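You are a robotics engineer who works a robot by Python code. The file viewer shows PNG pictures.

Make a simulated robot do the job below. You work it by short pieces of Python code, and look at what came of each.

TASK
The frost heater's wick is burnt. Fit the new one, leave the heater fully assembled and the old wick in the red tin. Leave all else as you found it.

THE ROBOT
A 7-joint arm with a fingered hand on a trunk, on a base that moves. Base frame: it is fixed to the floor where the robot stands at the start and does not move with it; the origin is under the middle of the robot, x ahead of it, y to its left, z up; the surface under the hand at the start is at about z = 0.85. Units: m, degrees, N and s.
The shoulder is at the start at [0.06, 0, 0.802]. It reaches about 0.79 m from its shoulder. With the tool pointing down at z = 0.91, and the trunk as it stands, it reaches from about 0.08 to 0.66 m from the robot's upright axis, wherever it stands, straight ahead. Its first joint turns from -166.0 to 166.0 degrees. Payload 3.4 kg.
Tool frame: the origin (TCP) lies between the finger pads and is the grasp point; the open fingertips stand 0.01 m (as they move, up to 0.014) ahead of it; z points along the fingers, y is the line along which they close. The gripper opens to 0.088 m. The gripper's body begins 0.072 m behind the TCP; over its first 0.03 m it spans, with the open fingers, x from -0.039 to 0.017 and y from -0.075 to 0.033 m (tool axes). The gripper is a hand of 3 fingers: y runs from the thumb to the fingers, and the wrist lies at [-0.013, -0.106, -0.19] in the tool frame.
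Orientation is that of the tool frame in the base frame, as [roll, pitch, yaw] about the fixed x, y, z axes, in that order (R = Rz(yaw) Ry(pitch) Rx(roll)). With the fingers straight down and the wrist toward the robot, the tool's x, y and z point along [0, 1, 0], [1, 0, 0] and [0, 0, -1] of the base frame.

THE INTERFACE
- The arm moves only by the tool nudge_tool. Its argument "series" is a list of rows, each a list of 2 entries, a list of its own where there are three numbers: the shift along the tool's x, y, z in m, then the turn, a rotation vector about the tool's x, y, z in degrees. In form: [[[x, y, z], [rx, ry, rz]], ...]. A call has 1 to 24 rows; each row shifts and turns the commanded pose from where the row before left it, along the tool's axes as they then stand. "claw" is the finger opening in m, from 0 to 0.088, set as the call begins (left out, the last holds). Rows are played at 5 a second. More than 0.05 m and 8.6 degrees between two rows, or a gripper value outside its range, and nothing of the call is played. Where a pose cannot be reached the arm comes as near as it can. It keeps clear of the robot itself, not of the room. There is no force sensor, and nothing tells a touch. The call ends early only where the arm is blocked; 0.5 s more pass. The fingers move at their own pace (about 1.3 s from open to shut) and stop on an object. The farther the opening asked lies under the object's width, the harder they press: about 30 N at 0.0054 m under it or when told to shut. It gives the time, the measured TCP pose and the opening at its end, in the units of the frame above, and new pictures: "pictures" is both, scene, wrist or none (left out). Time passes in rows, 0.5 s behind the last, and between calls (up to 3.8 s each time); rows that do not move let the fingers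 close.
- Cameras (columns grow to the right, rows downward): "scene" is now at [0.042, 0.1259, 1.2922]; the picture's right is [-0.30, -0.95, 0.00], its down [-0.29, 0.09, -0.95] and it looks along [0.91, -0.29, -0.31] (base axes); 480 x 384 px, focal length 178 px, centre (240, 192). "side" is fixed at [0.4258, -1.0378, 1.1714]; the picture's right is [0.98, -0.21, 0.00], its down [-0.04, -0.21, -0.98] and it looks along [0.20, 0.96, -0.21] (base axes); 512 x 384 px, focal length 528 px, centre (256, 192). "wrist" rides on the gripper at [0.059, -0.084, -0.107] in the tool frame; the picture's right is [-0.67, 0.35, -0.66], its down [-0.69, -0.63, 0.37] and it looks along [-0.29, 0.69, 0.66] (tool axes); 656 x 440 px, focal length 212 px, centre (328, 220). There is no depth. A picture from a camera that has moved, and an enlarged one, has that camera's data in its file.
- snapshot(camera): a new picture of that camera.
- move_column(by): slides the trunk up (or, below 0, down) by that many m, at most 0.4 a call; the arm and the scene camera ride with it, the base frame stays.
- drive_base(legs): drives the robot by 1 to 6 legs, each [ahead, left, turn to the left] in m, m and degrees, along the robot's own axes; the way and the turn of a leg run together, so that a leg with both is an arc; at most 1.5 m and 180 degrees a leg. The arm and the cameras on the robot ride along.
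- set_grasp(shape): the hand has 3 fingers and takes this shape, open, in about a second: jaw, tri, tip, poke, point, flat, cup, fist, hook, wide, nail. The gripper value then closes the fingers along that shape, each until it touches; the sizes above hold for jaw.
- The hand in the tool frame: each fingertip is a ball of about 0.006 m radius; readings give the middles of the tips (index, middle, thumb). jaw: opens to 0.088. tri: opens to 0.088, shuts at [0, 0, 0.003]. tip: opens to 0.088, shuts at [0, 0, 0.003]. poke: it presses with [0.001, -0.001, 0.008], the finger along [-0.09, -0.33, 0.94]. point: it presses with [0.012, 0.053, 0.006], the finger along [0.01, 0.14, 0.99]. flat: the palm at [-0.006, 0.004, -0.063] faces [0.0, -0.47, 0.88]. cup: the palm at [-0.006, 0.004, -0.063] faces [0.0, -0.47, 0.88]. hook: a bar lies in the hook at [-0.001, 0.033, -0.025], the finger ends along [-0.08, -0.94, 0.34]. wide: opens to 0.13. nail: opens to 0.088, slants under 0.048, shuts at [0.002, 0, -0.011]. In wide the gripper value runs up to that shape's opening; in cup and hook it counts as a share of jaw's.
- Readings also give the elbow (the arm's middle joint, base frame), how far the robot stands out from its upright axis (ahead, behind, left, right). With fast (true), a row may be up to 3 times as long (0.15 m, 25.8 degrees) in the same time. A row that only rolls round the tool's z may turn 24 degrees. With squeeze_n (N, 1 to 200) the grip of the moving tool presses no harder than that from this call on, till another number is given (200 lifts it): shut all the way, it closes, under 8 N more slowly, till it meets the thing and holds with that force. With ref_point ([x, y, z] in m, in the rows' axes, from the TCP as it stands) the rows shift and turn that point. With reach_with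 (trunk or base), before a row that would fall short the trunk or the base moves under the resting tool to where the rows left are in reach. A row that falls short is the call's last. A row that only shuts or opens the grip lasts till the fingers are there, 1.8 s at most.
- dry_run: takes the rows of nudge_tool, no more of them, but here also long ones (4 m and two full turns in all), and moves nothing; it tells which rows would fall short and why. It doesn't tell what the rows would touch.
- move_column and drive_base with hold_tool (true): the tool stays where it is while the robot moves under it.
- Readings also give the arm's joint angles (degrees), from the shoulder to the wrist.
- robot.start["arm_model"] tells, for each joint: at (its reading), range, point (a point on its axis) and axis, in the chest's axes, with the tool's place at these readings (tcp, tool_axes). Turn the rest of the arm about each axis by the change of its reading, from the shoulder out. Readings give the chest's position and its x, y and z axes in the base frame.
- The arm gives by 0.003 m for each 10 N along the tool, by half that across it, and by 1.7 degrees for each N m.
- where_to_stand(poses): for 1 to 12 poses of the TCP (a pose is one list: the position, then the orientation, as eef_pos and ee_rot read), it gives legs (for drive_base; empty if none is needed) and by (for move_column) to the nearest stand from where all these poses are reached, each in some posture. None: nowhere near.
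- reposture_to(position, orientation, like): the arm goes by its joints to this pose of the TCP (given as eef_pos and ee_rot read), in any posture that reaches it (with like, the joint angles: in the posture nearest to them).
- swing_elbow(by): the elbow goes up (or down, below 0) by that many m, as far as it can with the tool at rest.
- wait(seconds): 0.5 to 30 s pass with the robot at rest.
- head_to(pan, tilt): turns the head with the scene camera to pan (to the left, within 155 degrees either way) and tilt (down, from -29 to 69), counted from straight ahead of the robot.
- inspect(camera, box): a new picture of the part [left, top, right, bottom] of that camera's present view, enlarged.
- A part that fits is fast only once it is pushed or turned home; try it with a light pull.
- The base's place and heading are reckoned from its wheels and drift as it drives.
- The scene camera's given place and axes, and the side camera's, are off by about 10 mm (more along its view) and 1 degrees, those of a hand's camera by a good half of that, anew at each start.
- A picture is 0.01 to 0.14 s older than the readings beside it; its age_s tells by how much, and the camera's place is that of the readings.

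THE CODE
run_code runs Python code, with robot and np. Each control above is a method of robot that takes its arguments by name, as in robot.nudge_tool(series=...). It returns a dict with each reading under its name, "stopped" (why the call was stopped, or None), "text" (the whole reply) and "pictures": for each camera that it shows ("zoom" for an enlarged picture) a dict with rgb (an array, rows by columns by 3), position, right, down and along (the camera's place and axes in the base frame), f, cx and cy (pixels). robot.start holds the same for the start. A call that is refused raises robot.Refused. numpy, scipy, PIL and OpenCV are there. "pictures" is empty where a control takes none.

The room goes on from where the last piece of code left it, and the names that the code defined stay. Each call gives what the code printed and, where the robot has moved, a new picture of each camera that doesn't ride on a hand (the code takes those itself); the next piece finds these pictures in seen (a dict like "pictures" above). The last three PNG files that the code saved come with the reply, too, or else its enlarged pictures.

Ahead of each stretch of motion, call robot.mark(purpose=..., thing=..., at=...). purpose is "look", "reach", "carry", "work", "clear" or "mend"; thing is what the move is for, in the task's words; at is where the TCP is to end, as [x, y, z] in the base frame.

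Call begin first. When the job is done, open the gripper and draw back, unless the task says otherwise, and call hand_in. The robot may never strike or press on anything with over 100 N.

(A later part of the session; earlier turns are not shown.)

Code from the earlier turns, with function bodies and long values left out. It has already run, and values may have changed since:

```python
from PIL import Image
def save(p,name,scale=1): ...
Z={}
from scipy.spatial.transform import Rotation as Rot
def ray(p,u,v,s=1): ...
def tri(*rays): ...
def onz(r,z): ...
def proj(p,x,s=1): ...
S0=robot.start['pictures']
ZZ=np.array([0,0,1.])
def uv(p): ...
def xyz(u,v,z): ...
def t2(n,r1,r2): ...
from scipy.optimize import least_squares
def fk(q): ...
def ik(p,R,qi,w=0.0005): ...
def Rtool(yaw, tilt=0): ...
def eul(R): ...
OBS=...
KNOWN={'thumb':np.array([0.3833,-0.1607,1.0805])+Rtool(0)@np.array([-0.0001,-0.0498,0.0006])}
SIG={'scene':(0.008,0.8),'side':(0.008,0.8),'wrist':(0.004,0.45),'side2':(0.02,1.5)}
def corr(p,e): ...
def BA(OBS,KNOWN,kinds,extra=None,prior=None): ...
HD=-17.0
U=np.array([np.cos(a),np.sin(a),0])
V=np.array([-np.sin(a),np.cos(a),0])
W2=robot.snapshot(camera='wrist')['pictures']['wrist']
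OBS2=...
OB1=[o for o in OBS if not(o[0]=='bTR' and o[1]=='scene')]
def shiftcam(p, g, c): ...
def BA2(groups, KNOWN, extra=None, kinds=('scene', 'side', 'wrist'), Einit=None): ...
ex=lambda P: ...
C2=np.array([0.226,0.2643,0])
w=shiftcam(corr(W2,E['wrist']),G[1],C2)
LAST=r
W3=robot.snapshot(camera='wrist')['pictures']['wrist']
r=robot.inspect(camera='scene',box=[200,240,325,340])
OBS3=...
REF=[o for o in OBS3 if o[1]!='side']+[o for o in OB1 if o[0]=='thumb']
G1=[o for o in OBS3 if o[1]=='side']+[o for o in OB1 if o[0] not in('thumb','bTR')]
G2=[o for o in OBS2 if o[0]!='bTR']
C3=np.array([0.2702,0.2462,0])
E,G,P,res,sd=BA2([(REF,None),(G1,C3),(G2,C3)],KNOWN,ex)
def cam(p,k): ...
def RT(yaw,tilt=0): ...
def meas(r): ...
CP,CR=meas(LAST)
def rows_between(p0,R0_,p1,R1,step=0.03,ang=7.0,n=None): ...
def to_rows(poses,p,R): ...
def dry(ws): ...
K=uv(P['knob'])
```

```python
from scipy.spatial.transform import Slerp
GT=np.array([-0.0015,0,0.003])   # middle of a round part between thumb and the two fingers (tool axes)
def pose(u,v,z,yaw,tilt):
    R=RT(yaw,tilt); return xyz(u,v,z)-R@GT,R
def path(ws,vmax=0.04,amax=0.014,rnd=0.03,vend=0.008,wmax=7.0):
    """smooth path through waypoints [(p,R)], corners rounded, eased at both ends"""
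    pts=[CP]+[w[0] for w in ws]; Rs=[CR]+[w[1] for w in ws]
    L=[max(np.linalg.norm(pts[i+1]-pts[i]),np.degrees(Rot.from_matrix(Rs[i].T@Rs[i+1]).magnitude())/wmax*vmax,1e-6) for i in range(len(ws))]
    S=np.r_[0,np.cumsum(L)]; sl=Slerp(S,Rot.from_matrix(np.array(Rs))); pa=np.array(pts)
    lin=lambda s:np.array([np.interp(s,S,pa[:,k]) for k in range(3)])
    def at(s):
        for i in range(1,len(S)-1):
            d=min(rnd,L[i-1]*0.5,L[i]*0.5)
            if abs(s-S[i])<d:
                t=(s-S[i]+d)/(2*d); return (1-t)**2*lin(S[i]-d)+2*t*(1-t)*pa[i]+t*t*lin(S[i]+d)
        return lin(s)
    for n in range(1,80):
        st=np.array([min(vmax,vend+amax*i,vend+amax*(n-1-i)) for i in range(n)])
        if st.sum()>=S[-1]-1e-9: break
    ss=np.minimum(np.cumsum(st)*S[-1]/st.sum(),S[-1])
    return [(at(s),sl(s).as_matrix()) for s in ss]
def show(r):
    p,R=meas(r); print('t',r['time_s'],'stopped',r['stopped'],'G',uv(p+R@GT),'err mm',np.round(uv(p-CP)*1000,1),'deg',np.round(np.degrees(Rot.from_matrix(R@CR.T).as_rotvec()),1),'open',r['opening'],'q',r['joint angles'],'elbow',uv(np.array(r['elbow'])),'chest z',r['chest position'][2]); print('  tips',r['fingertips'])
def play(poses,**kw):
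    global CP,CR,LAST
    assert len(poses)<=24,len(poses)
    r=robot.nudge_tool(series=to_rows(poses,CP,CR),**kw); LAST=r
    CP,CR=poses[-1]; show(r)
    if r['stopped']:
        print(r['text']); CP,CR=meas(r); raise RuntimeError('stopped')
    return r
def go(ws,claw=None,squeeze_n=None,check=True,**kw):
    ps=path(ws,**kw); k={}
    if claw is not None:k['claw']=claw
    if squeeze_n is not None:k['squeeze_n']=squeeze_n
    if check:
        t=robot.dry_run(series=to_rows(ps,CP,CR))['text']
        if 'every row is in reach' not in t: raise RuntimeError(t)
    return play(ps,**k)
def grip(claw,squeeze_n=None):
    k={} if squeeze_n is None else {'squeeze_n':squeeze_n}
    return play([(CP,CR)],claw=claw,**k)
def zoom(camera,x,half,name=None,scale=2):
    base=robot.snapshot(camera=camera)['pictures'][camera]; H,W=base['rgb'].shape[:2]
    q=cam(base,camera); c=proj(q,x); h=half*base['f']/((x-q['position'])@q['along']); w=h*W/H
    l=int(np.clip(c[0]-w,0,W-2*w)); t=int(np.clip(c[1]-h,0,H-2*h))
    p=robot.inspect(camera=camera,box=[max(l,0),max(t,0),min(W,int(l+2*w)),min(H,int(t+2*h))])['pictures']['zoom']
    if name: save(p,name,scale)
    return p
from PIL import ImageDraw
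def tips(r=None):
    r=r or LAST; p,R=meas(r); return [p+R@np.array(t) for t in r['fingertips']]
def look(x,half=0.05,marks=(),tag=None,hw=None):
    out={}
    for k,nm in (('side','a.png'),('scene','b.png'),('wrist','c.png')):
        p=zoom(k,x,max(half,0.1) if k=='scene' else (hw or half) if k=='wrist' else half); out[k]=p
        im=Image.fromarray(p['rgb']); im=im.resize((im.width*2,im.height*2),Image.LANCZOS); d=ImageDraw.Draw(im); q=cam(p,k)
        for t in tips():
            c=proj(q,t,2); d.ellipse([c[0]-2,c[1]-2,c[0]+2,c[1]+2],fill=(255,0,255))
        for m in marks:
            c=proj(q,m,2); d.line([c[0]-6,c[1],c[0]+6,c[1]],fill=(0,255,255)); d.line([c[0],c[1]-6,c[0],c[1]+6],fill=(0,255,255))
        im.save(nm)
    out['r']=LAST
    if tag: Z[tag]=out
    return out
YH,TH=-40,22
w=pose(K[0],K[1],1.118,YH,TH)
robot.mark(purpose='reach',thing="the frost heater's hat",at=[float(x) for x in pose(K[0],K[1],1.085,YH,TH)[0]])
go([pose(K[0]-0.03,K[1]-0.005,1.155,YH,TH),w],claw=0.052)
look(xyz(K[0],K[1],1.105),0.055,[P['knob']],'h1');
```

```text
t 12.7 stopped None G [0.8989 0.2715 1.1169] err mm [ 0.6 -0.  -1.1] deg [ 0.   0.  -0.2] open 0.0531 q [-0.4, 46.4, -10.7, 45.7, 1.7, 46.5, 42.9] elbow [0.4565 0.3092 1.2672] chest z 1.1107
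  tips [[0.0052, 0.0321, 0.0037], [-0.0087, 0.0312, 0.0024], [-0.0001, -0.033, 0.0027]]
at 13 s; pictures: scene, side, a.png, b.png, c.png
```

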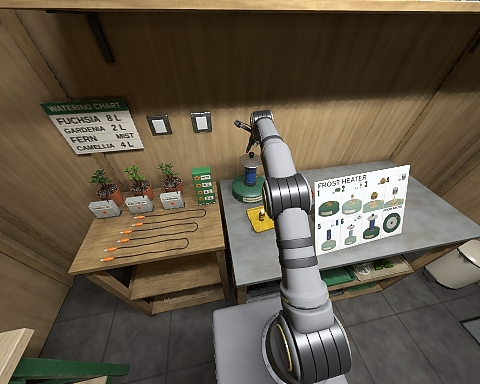

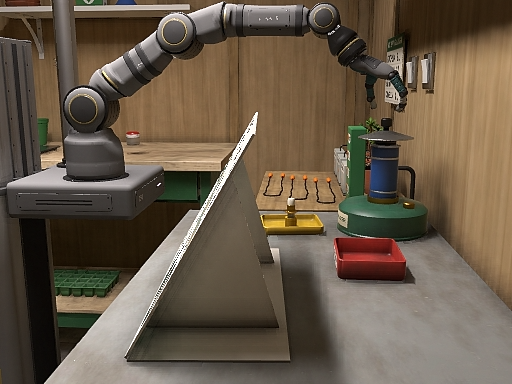

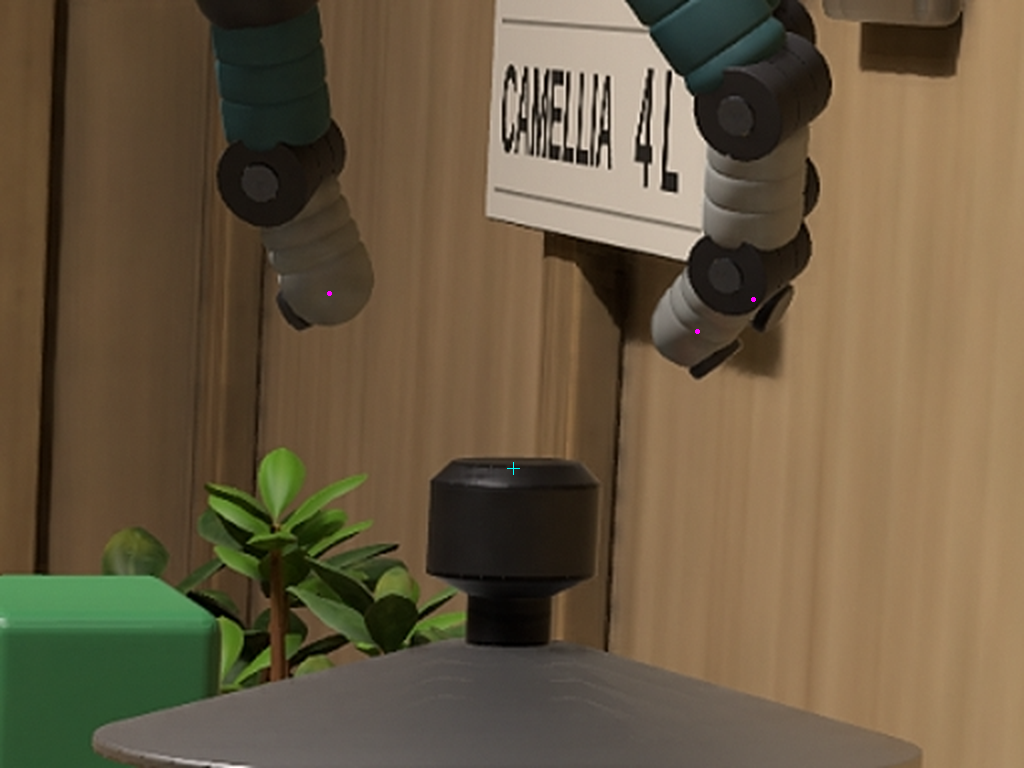

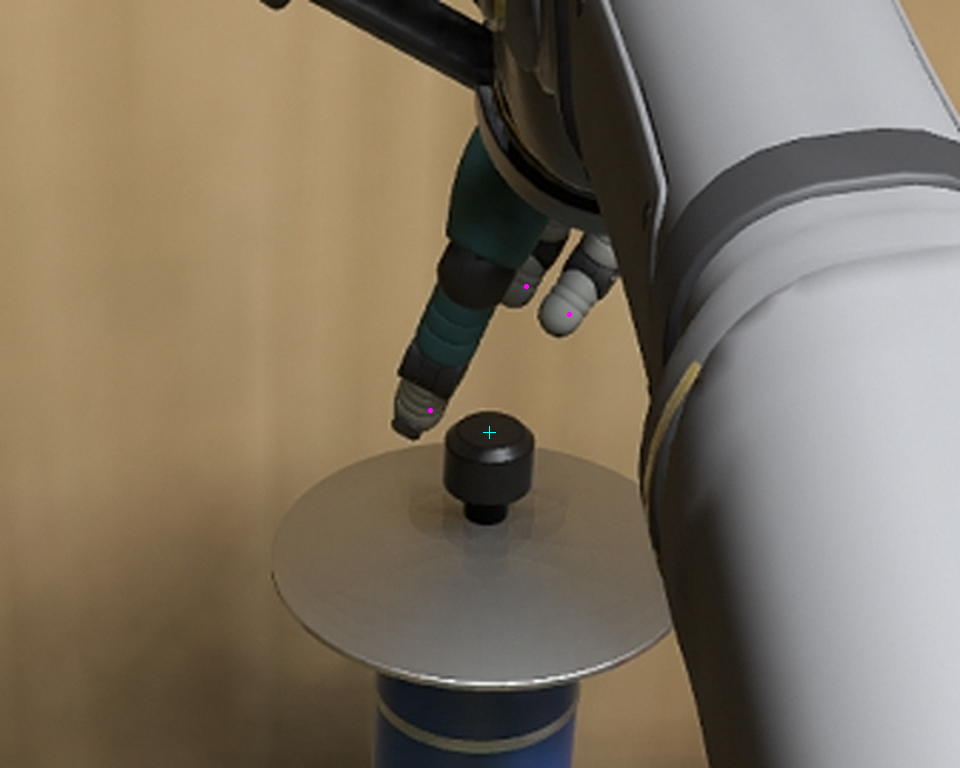

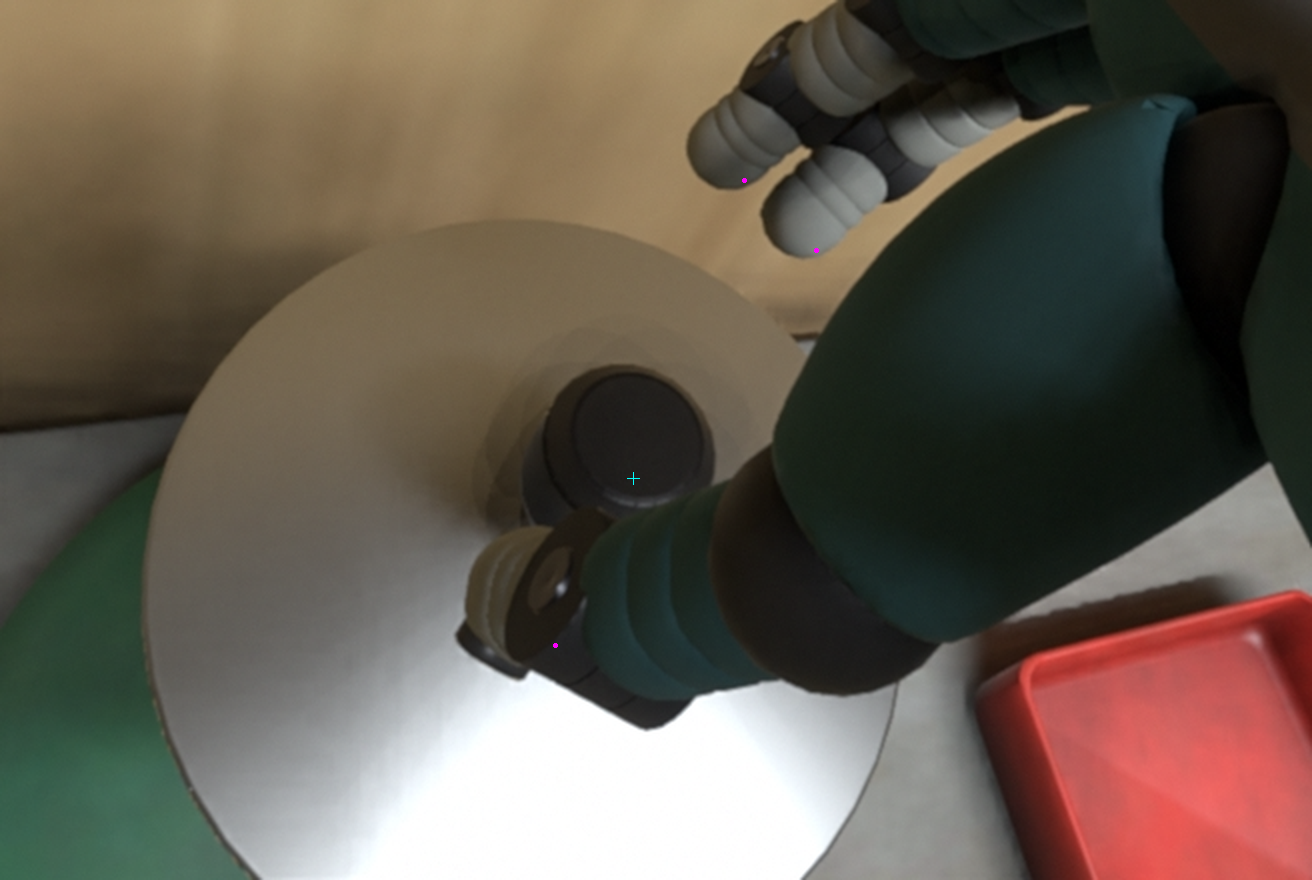

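```python
h=Z['h1']; T=tips(h['r'])
KNOWN.update(i1=T[0],m1=T[1],t1=T[2])
REF+=[('t1','scene',h['scene'],419,408,2,2),('m1','scene',h['scene'],561,314,2,1.5),('i1','scene',h['scene'],515,285,2,2.5),('knob','scene',h['scene'],490,431,2,1.5),
('i1','wrist',h['wrist'],729,148,2,2),('m1','wrist',h['wrist'],804,216,2,2),('t1','wrist',h['wrist'],522,586,2,5),('knob','wrist',h['wrist'],638,437,2,2),
('tinBL','wrist',h['wrist'],1020,660,2,10)]
G1+=[('t1','side',h['side'],329,282,2,3),('m1','side',h['side'],692,326,2,2),('knob','side',h['side'],514,462,2,2)]
E,G,P,res,sd=BA2([(REF,None),(G1,C3),(G2,C3)],KNOWN,ex)
print(E,G,res)
for n in P: print(n,uv(P[n]),sd[2][n])
print(tri(ray(cam(h['side'],'side'),514,462,2),ray(cam(h['scene'],'scene'),490,431,2),ray(cam(h['wrist'],'wrist'),638,437,2)),P['knob'])
```

```text
{'scene': array([ 0.0021,  0.0084,  0.0262,  0.3717, -0.7737, -0.9473]), 'side': array([ 0.0014,  0.0022, -0.0041,  0.3297,  0.2803,  0.2206]), 'wrist': array([ 0.007 , -0.0003, -0.0119,  0.1428,  0.1206, -0.3487])} [[-0.      0.      0.    ]
 [ 0.0018  0.002  -0.1265]
 [ 0.0002  0.      0.0535]] [('tinFR', 'scene', -1.0, 1.6), ('tinFR', 'wrist', 2.1, 0.9), ('thumb', 'scene', -2.6, -0.1), ('t1', 'wrist', 2.6, 2.4), ('bBL', 'wrist', 0.3, -1.7), ('bBR', 'wrist', -0.7, -1.6), ('bBR', 'scene', 2.9, -0.3), ('t1', 'side', -0.8, 1.7), ('FL', 'wrist', -1.9, 0.1)]
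BL [1.015  0.4207 0.851 ] [0.0025 0.0013 0.0016]
FL [0.4397 0.4201 0.8511] [0.001  0.0012 0.0014]
bBL [0.488  0.0942 0.8563] [0.001  0.0013 0.0017]
bBR [ 0.5148 -0.3231  0.8568] [0.0019 0.0023 0.0016]
bTL [0.638  0.1051 1.1163] [0.0012 0.0011 0.0011]
fill [0.9448 0.2234 0.9219] [0.0011 0.0012 0.0009]
foot [0.6786 0.1067 0.8537] [0.0013 0.0014 0.0017]
knob [0.8984 0.2687 1.094 ] [0.0003 0.0004 0.0004]
shelf [0.4503 0.3755 0.4278] [0.0038 0.0025 0.0102]
tinBL [0.8897 0.0799 0.8865] [0.0016 0.002  0.0018]
tinBR [ 0.8891 -0.0438  0.8853] [0.0019 0.0023 0.0018]
tinFL [0.7816 0.0852 0.8831] [0.0018 0.0023 0.0019]
tinFR [ 0.7797 -0.0391  0.8843] [0.0021 0.0037 0.0023]
wFR [0.599  0.442  0.8482] [0.0026 0.0016 0.003 ]
wick [0.6996 0.2579 0.9199] [0.0008 0.0009 0.0009]
(array([ 0.9378, -0.0057,  1.094 ]), [0.0001, 0.0001, 0.0001]) [ 0.9377 -0.0057  1.094 ]
at 13 s; pictures: none, as the robot has not moved
```

```python
K=uv(P['knob']); HX=np.array([K[0]-0.0005,K[1]])   # commanded axis of the heater
ZHAT=1.0856
go([pose(*HX,ZHAT,YH,TH)],vmax=0.02,amax=0.008,vend=0.006)
grip(0.0,15)
look(xyz(*HX,1.07),0.055,[P['knob']],'h2')
robot.mark(purpose='carry',thing="the frost heater's hat",at=[float(x) for x in pose(0.56,0.36,0.915,YH,TH)[0]])
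go([pose(*HX,ZHAT+0.045,YH,TH)],vmax=0.02,amax=0.006,vend=0.004)
Image.open('a.png').save('d.png')
Z['h3']=zoom('side',xyz(*HX,1.08),0.07,'a.png')
Z['h3s']=zoom('scene',xyz(*HX,1.06),0.12,'b.png')
```

```text
t 14.0 stopped None G [0.8999 0.2674 1.0856] err mm [ 2.  -1.3 -0. ] deg [ 0.   0.1 -0.2] open 0.0531 q [-0.4, 46.4, -10.6, 51.6, 1.7, 40.6, 42.8] elbow [0.4554 0.3117 1.2659] chest z 1.1107
  tips [[0.0052, 0.0321, 0.0037], [-0.0087, 0.0312, 0.0024], [-0.0001, -0.033, 0.0027]]
t 16.0 stopped None G [0.9001 0.2673 1.0855] err mm [ 2.1 -1.4 -0.1] deg [-0.1 -0.1 -0.1] open 0.0147 q [-0.4, 46.4, -10.6, 51.6, 1.7, 40.7, 42.8] elbow [0.4554 0.3117 1.2659] chest z 1.1107
  tips [[0.0062, 0.012, 0.0042], [-0.0096, 0.0126, 0.003], [-0.0009, -0.0167, 0.0024]]
t 17.7 stopped None G [0.9018 0.2677 1.1298] err mm [ 3.9 -1.  -0.8] deg [-0.1 -0.1 -0.1] open 0.0127 q [0.4, 47.5, -10.5, 41.5, 2.0, 49.5, 42.4] elbow [0.4564 0.3059 1.2631] chest z 1.1107
  tips [[0.005, 0.0114, 0.0046], [-0.0078, 0.0114, 0.002], [-0.0009, -0.0167, 0.0024]]
at 18 s; pictures: scene, side, d.png, a.png, b.png
```

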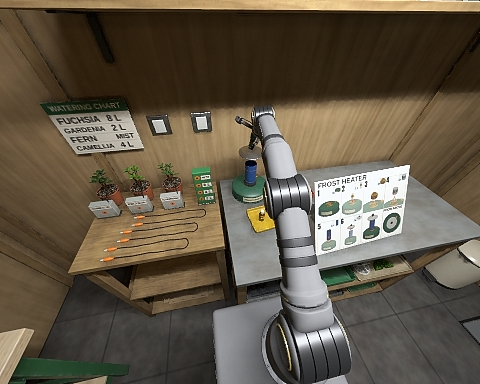

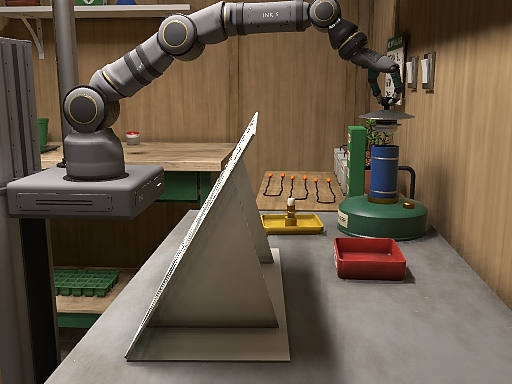

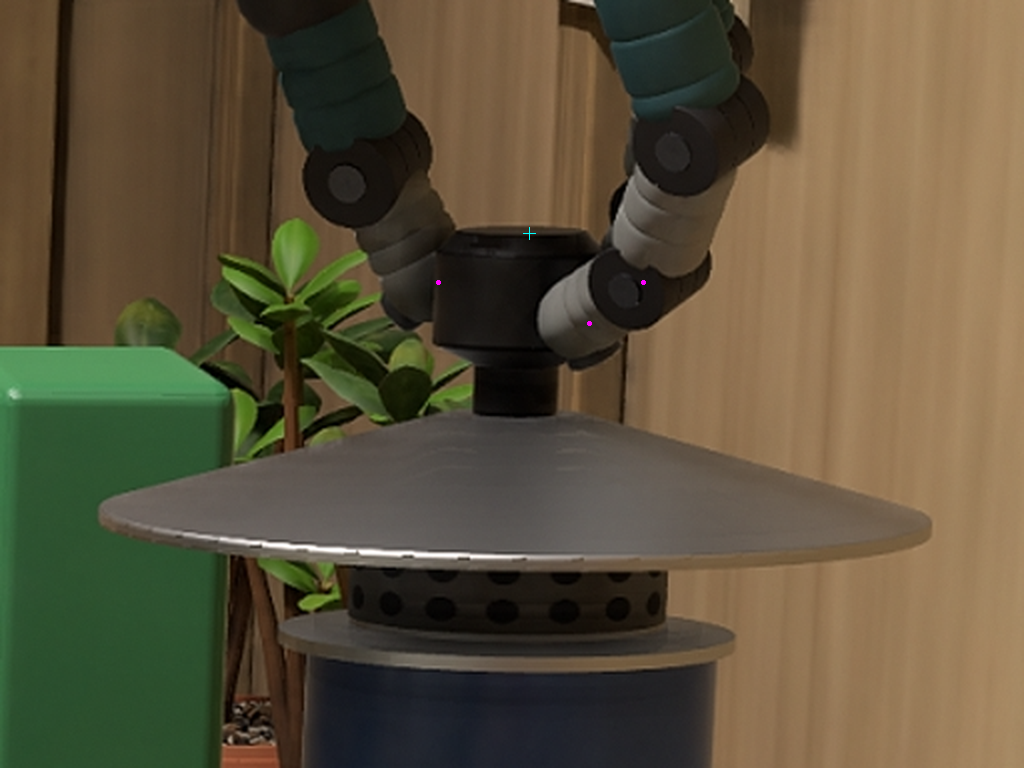

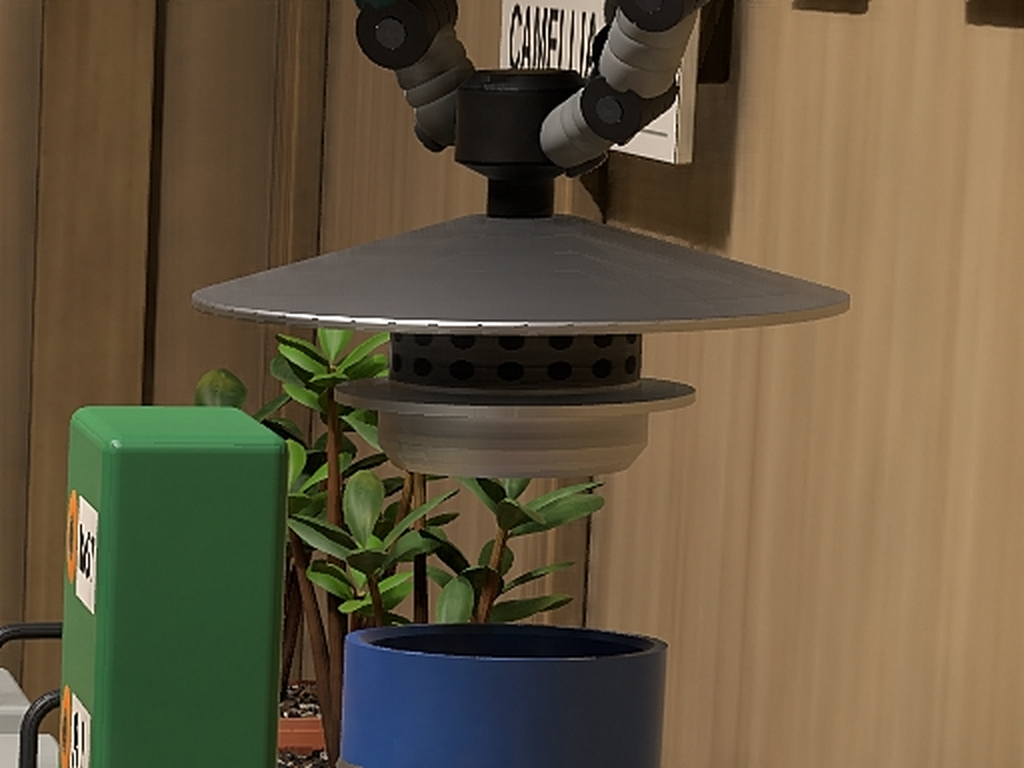

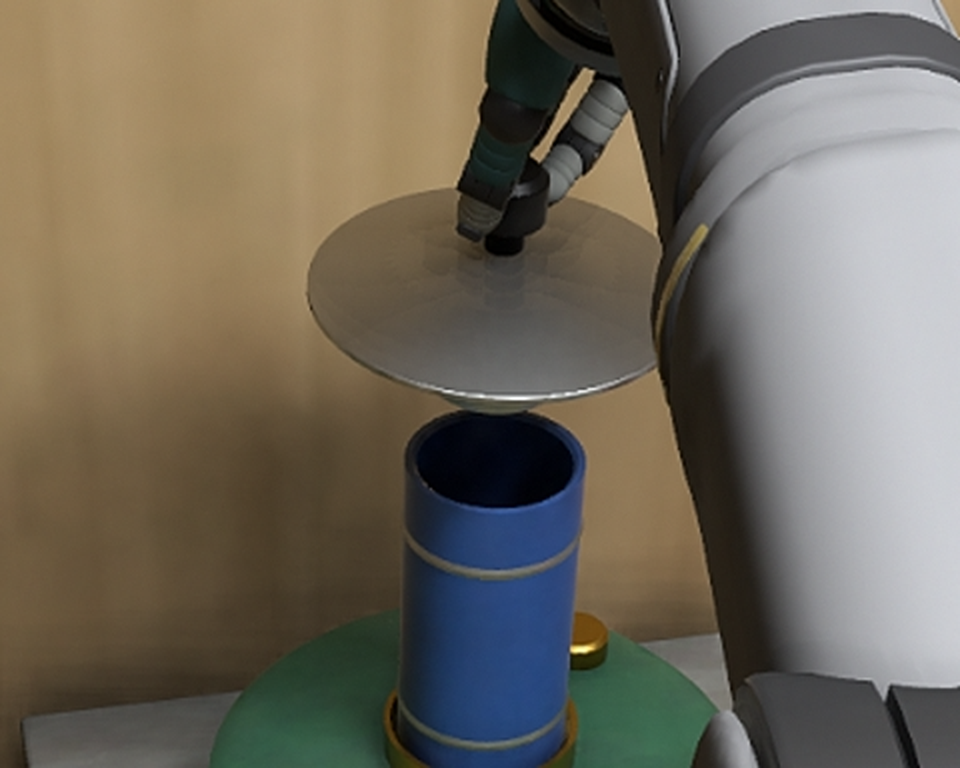

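```python
def onv(r,v):
    o,d=r; return o+d*(v-o@V)/(d@V)
def sd_(p,x,y,v=None): return uv(onv(ray(cam(p,'side'),x,y,2),K[1] if v is None else v))
print('knob top',sd_(Z['h3'],521,73),'plug bottom',sd_(Z['h3'],513,466),'chim top',sd_(Z['h3'],506,641),sd_(Z['h3'],344,641),sd_(Z['h3'],668,643))
x,e=tri(ray(cam(Z['h3'],'side'),506,641,2),ray(cam(Z['h3s'],'scene'),495.5,460,2)); print('chimney top',uv(x),e)
for q in [(417,553),(563,517),(648,665),(485,712)]: print('tray',uv(onz(ray(cam(Z['g1'],'scene'),*q,2),0.868)))
print(robot.dry_run(series=[[[0,0,0],[0,0,0]]])['text'], tips(), [CP+CR@np.array(t) for t in LAST['fingertips']])
for u,v,yw in ((0.55,0.355,-40),(0.57,0.355,-40),(0.55,0.355,-60),(0.56,0.21,-40),(0.56,0.21,-60)):
    print(u,v,yw,dry([pose(0.70,v,1.10,yw,TH),pose(u,v,1.0,yw,TH),pose(u,v,0.915,yw,TH)]).split('\n')[0])
```

```text
knob top [0.8967 0.2687 1.1377] plug bottom [0.8986 0.2687 1.0672] chim top [0.8988 0.2687 1.0352] [0.8695 0.2687 1.035 ] [0.928  0.2687 1.035 ]
chimney top [0.8986 0.2684 1.035 ] [0.0003, 0.0003]
tray [0.7586 0.3153 0.868 ]
tray [0.7712 0.2125 0.868 ]
tray [0.647  0.1963 0.868 ]
tray [0.633  0.3016 0.868 ]
every row is in reach
fingertips at the last pose, as now bent (base frame): [[0.951, -0.013, 1.131], [0.94, -0.021, 1.127], [0.931, 0.008, 1.13]] [array([ 0.9524, -0.0136,  1.1307]), array([ 0.9416, -0.0206,  1.1283]), array([0.9319, 0.0066, 1.1305])] [array([ 0.949 , -0.0115,  1.1316]), array([ 0.9383, -0.0185,  1.1292]), array([0.9284, 0.0086, 1.1314])]
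0.55 0.355 -40 would fall short: row 2, 3 (row 2: joint 4 at its end (1 is at the shoulder); short by 0.045 m and 0.0 degrees; the last pose is in reach with the trunk moved by -0.2 m; with reach_with the robot looks for a place from which the rows are in reach)
0.57 0.355 -40 would fall short: row 2, 3 (row 2: joint 4 at its end (1 is at the shoulder); short by 0.027 m and 0.0 degrees; the last pose is in reach with the trunk moved by -0.15 m; with reach_with the robot looks for a place from which the rows are in reach)
0.55 0.355 -60 would fall short: row 2, 3 (row 2: joint 4 at its end (1 is at the shoulder); short by 0.021 m and 0.0 degrees; the last pose is in reach with the trunk moved by -0.15 m; with reach_with the robot looks for a place from which the rows are in reach)
0.56 0.21 -40 would fall short: row 2, 3 (row 2: joint 4 at its end (1 is at the shoulder); short by 0.017 m and 0.0 degrees; the last pose is in reach with the trunk moved by -0.15 m; with reach_with the robot looks for a place from which the rows are in reach)
0.56 0.21 -60 would fall short: row 2, 3 (row 2: joint 4 at its end (1 is at the shoulder); short by 0.024 m and 0.0 degrees; the last pose is in reach with the trunk moved by -0.15 m; with reach_with the robot looks for a place from which the rows are in reach)
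at 18 s; pictures: scene, side
```

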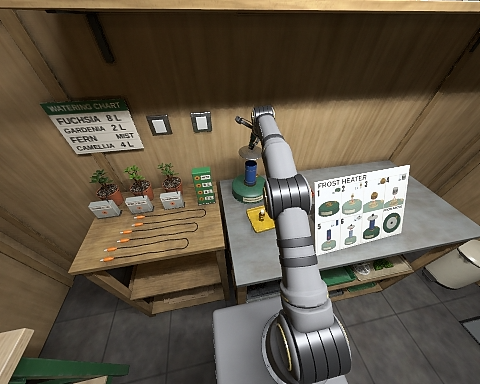

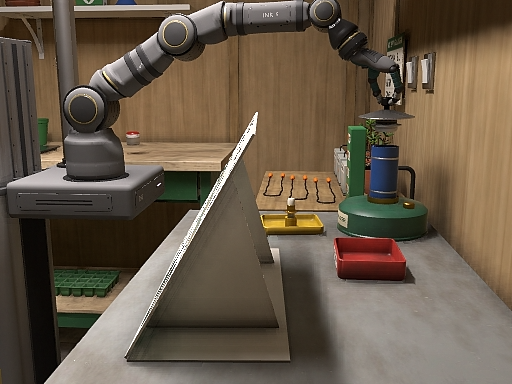

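```python
def rebase():
    global CP,CR
    CP,CR=meas(LAST)
def here(): 
    p,R=meas(LAST); return uv(p+R@GT)
def uvpose_now(dz=0): return CP+ZZ*dz,CR
ZT=0.851
PH=(0.56,0.35); YHP=-82
print(dry([pose(0.72,0.33,1.11,-55,TH),pose(*PH,1.0,YHP,TH),pose(*PH,0.913,YHP,TH)]).split('\n')[0])
rebase()
zset=ZT+(here()[2]-1.0672); print(zset)
go([pose(0.80,0.285,1.135,-47,TH),pose(*PH,0.99,YHP,TH),pose(*PH,zset+0.006,YHP,TH)],rnd=0.06)
look(xyz(*PH,0.89),0.08,[xyz(*PH,ZT)],'h4');
```

```text
every row is in reach
0.9135565427827201
t 21.9 stopped None G [0.5563 0.3497 0.9211] err mm [-3.7 -0.3  1.5] deg [0.  0.3 0.1] open 0.0126 q [-64.3, 13.5, -34.5, 142.6, -59.9, 40.6, 171.8] elbow [0.298  0.3857 1.3601] chest z 1.111
  tips [[0.005, 0.0114, 0.0046], [-0.0078, 0.0114, 0.002], [0.001, -0.0167, 0.0012]]
at 22 s; pictures: scene, side, a.png, b.png, c.png
```

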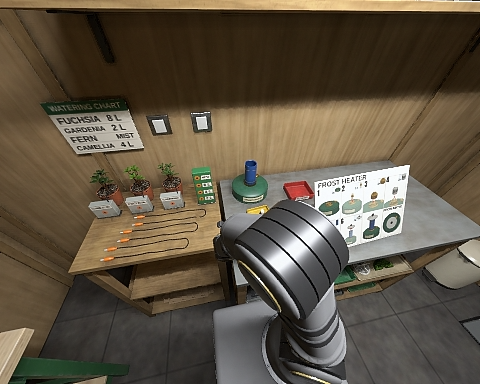

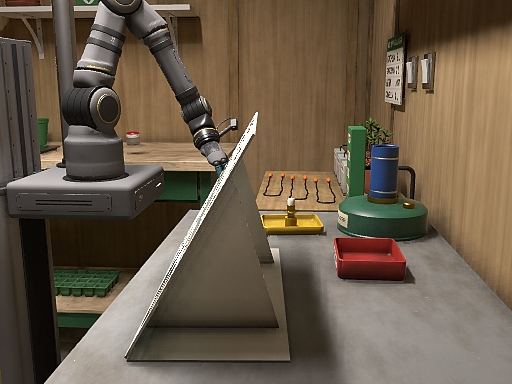

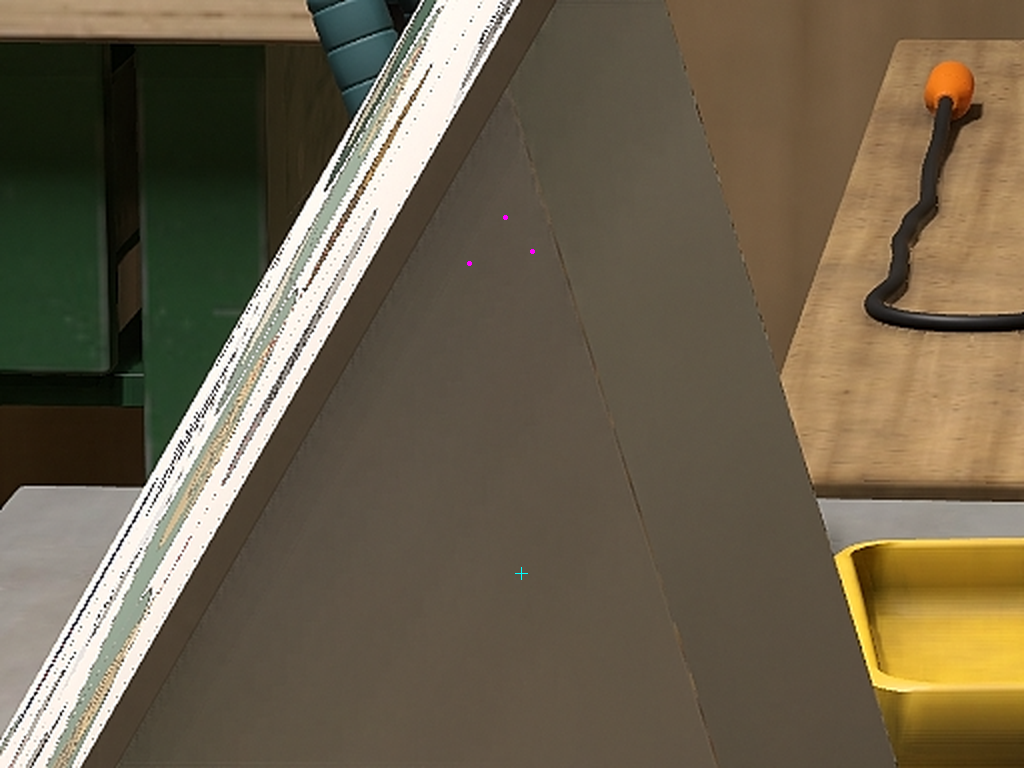

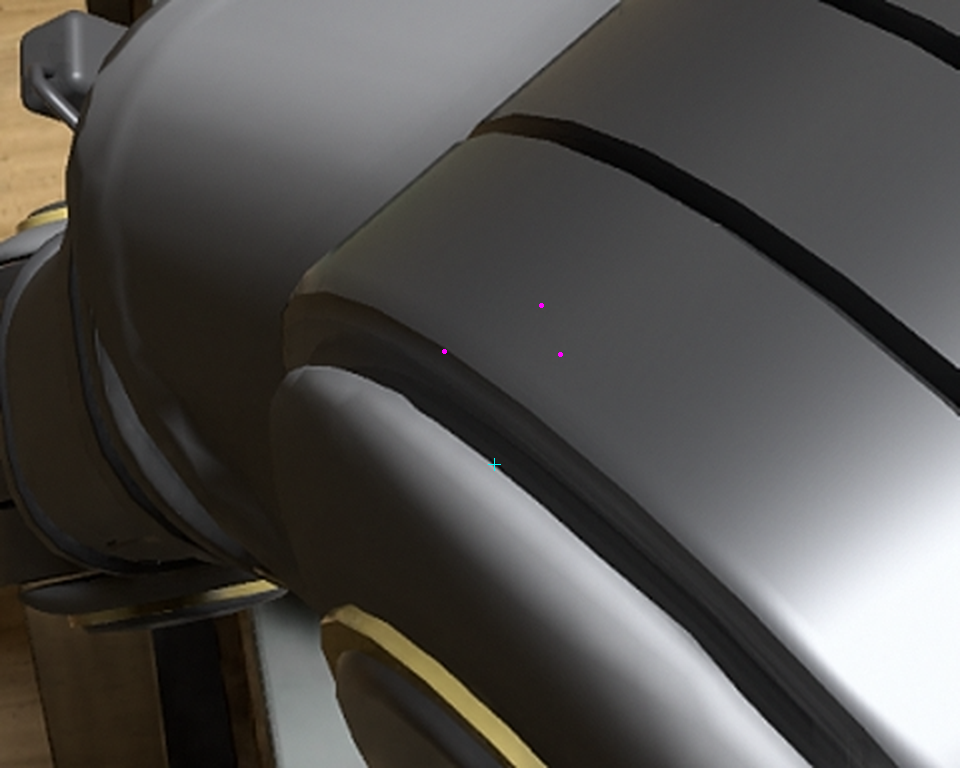

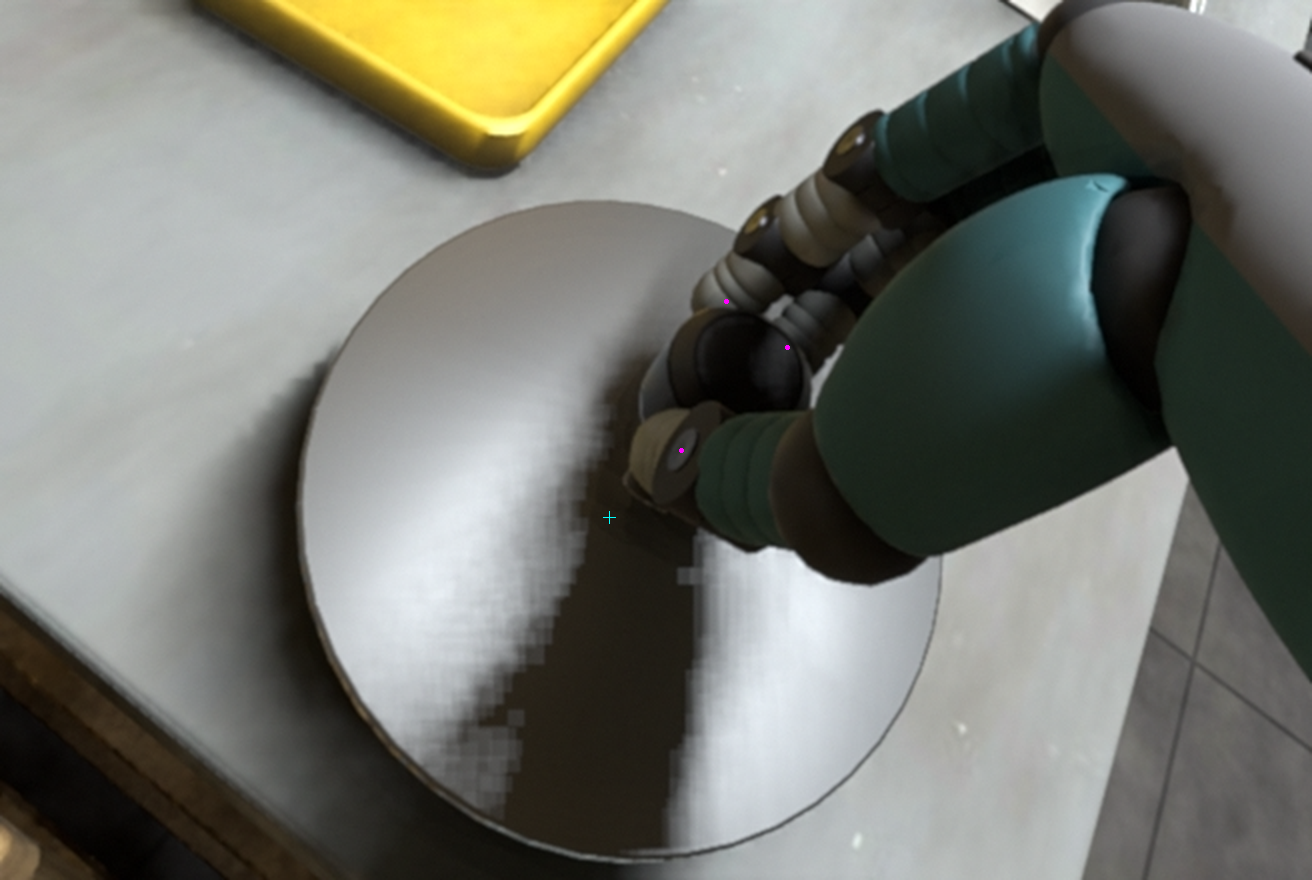

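```python
w=cam(Z['h4']['wrist'],'wrist')
for q in [(722,172),(962,729),(857,841),(737,88)]:
    x=onz(ray(w,*q,2),0.851); print(uv(x),proj(cam(Z['g2'],'scene'),x,2),proj(shiftcam(corr(Z['e1'],E['scene']),G[1],C3),x,2))
e1=shiftcam(corr(Z['e1'],E['scene']),G[1],C3)
for q,s,s1 in [((962,729),(433,238),(404,398)),((857,841),(367,228),(335,366))]:
    x,e=tri(ray(w,*q,2),ray(cam(Z['g2'],'scene'),*s,2),ray(e1,*s1,2)); print(uv(x),e)
def fitcircle(obs,c0,r=None,r0=0.02,free_n=True):
    # obs: list of (corrected cam, [(x,y)...], scale)
    def un(x):
        n=np.array([0,0,1.])+(U*x[4]+V*x[5] if free_n else 0); n=n/np.linalg.norm(n); return x[:3],(r or x[3]),n
    def f(x):
        c,rr,n=un(x); res=[]
        for q,pts,s in obs:
            for a_,b_ in pts:
                o,d=ray(q,a_,b_,s); y=o+d*((c-o)@n)/(d@n); rad=(y-c)/np.linalg.norm(y-c); t=np.cross(n,rad); m=np.cross(t,d); m/=np.linalg.norm(m)
                res.append((np.linalg.norm(y-c)-rr)*abs(m@rad)*1000)
        return np.r_[res,1e-3*(x[3]-r0),1e-3*x[4],1e-3*x[5]]
    s=least_squares(f,np.r_[c0,r0,0,0]); c,rr,n=un(s.x)
    return uv(c),round(float(rr),4),np.degrees(uv(n)[:2]),round(float(np.std(s.fun[:-3])),2)
print(fitcircle([(w,[(600,200),(450,238),(350,332),(297,500),(320,640),(400,765),(520,842),(640,863),(760,835),(880,740),(940,590),(700,217)],2)],xyz(*PH,0.89),r=0.0593))
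print(fitcircle([(cam(Z['h1']['wrist'],'wrist'),[(520,218),(380,241),(250,327),(170,450),(142,600),(175,765),(245,870),(700,262),(795,340),(898,690),(810,868)],2)],xyz(*HX,1.05),r=0.0593))
x,e=tri(ray(w,749,366,2),(CP,ZZ)); print(uv(x))
```

```text
[0.5939 0.2533 0.851 ] [527.0138  -3.4244] [679.8577 101.4032]
[0.4742 0.3392 0.851 ] [431.0756 240.2101] [403.5013 399.8038]
[0.4854 0.3697 0.851 ] [365.0268 229.1738] [333.7745 366.224 ]
[0.6084 0.2224 0.851 ] [571.554 -34.757] [752.7377  71.7096]
[0.4745 0.3388 0.8516] [0.0006, 0.0008, 0.0002]
[0.4855 0.3692 0.8511] [0.0005, 0.0006, 0.0001]
(array([0.5572, 0.3524, 0.8864]), 0.0593, array([-2.7471, -1.2067]), 0.15)
(array([0.9003, 0.2675, 1.0504]), 0.0593, array([-0.2141,  0.9193]), 0.19)
[0.5576 0.35   0.927 ]
at 22 s; pictures: none, as the robot has not moved
```

```python
rebase()
go([(CP-ZZ*0.0072,CR)],vmax=0.005,amax=0.002,vend=0.003)
robot.mark(purpose='clear',thing="the frost heater's hat",at=[float(x) for x in CP+ZZ*0.05])
grip(0.05)
HATPOSE=meas(LAST)
Z['h5']=zoom('wrist',xyz(*PH,0.89),0.08,'c.png')
```

```text
t 22.9 stopped None G [0.558  0.3502 0.9132] err mm [ 1.7  0.5 -0.7] deg [0. 0. 0.] open 0.0129 q [-67.0, 16.7, -37.0, 142.2, -59.2, 38.1, 172.8] elbow [0.3037 0.399  1.3514] chest z 1.1117
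  tips [[0.005, 0.0114, 0.0046], [-0.0078, 0.0114, 0.002], [0.001, -0.0167, 0.0012]]
t 24.5 stopped None G [0.5589 0.3506 0.9121] err mm [ 2.6  0.9 -1.8] deg [ 0.1 -0.   0. ] open 0.0506 q [-66.9, 17.0, -36.9, 142.2, -59.1, 37.9, 172.9] elbow [0.3036 0.403  1.352 ] chest z 1.1116
  tips [[0.0051, 0.0314, 0.0043], [-0.0097, 0.0307, 0.0026], [-0.0003, -0.0319, 0.0032]]
at 25 s; pictures: scene, side, c.png
```

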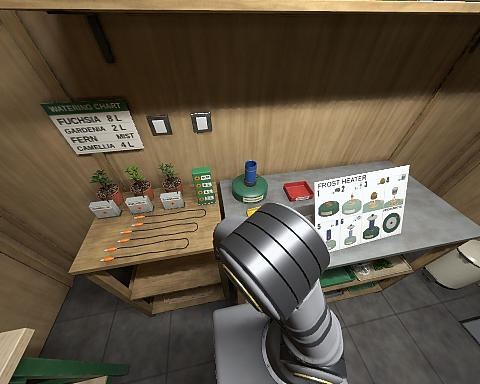

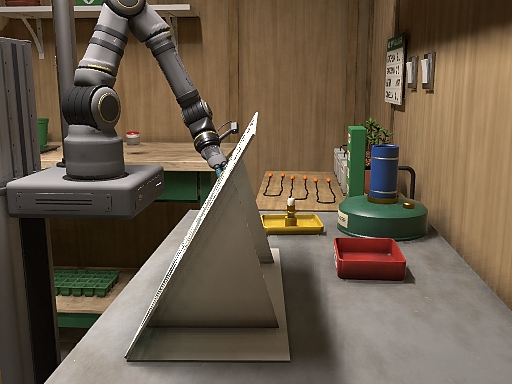

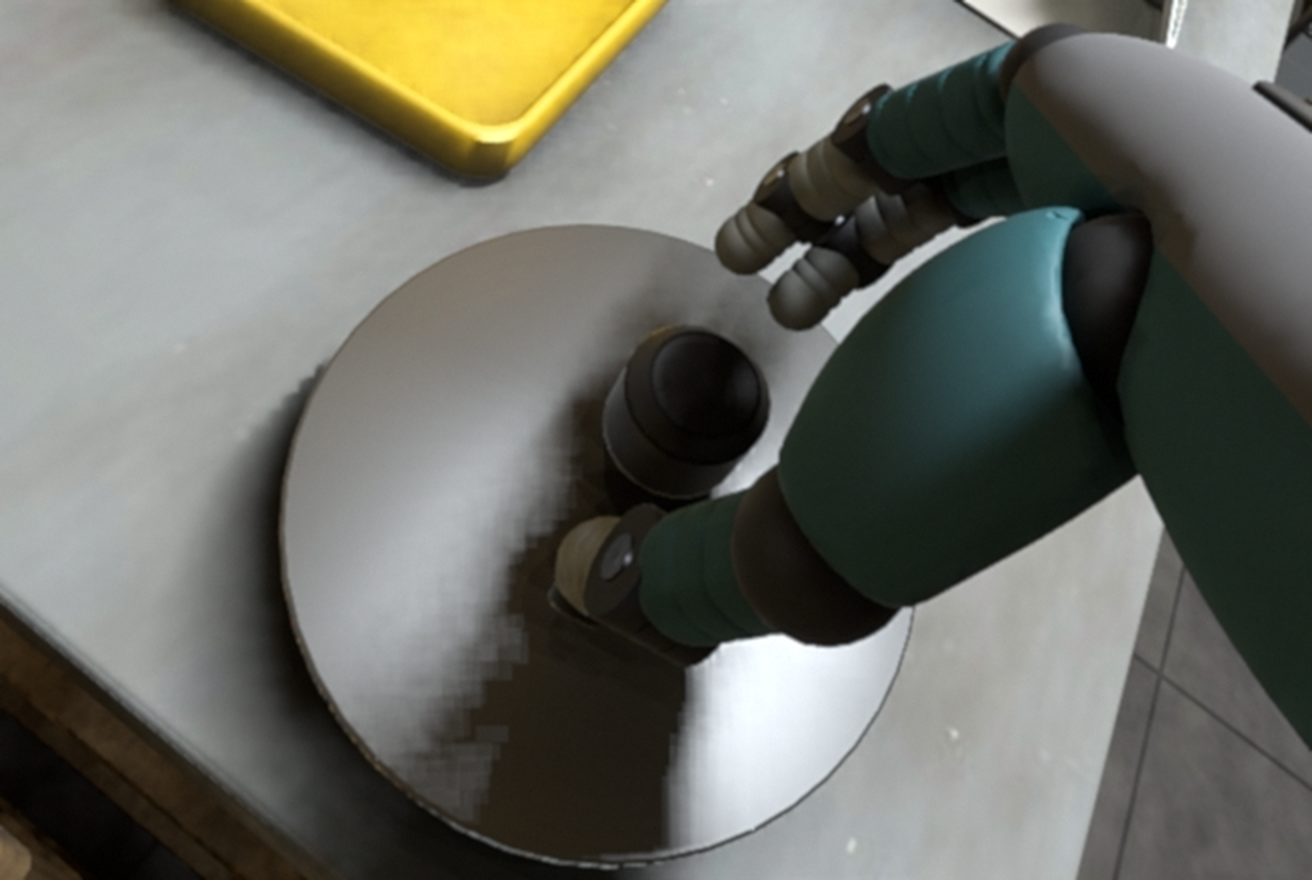

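```python
w=cam(Z['h5'],'wrist')
print(fitcircle([(w,[(585,224),(440,260),(340,350),(280,520),(305,665),(385,775),(500,847),(610,868),(740,840),(860,745),(912,620),(690,242)],2)],xyz(*PH,0.89),r=0.0593))
print([uv(onz(ray(w,707,383,2),z)) for z in (0.921,0.923)], uv(HATPOSE[0]+HATPOSE[1]@GT))
rebase()
HX=np.array([0.8986,0.2684]); ZCH=1.020
robot.mark(purpose='reach',thing="the frost heater's chimney",at=[float(x) for x in pose(*HX,ZCH,YH,TH)[0]])
go([(CP+ZZ*0.07,CR),pose(0.80,0.285,1.085,-46,TH),pose(*HX,1.085,YH,TH),pose(*HX,1.052,YH,TH)],claw=0.084,rnd=0.04)
look(xyz(*HX,1.04),0.055,[xyz(*HX,1.035)],'c1');
```

```text
(array([0.5588, 0.3538, 0.8792]), 0.0593, array([-0.2391,  0.6082]), 0.15)
[array([0.5588, 0.3539, 0.921 ]), array([0.5587, 0.3552, 0.923 ])] [0.5589 0.3506 0.9121]
t 28.1 stopped None G [0.8974 0.2664 1.0531] err mm [-1.2 -2.   1.1] deg [ 0.  -0.2 -0.2] open 0.0793 q [-2.3, 46.8, -13.5, 57.3, 4.9, 34.6, 41.5] elbow [0.4549 0.3138 1.2653] chest z 1.1115
  tips [[0.0053, 0.0468, 0.0032], [-0.0089, 0.0481, 0.0039], [0.0001, -0.0498, 0.0029]]
at 28 s; pictures: scene, side, a.png, b.png, c.png
```

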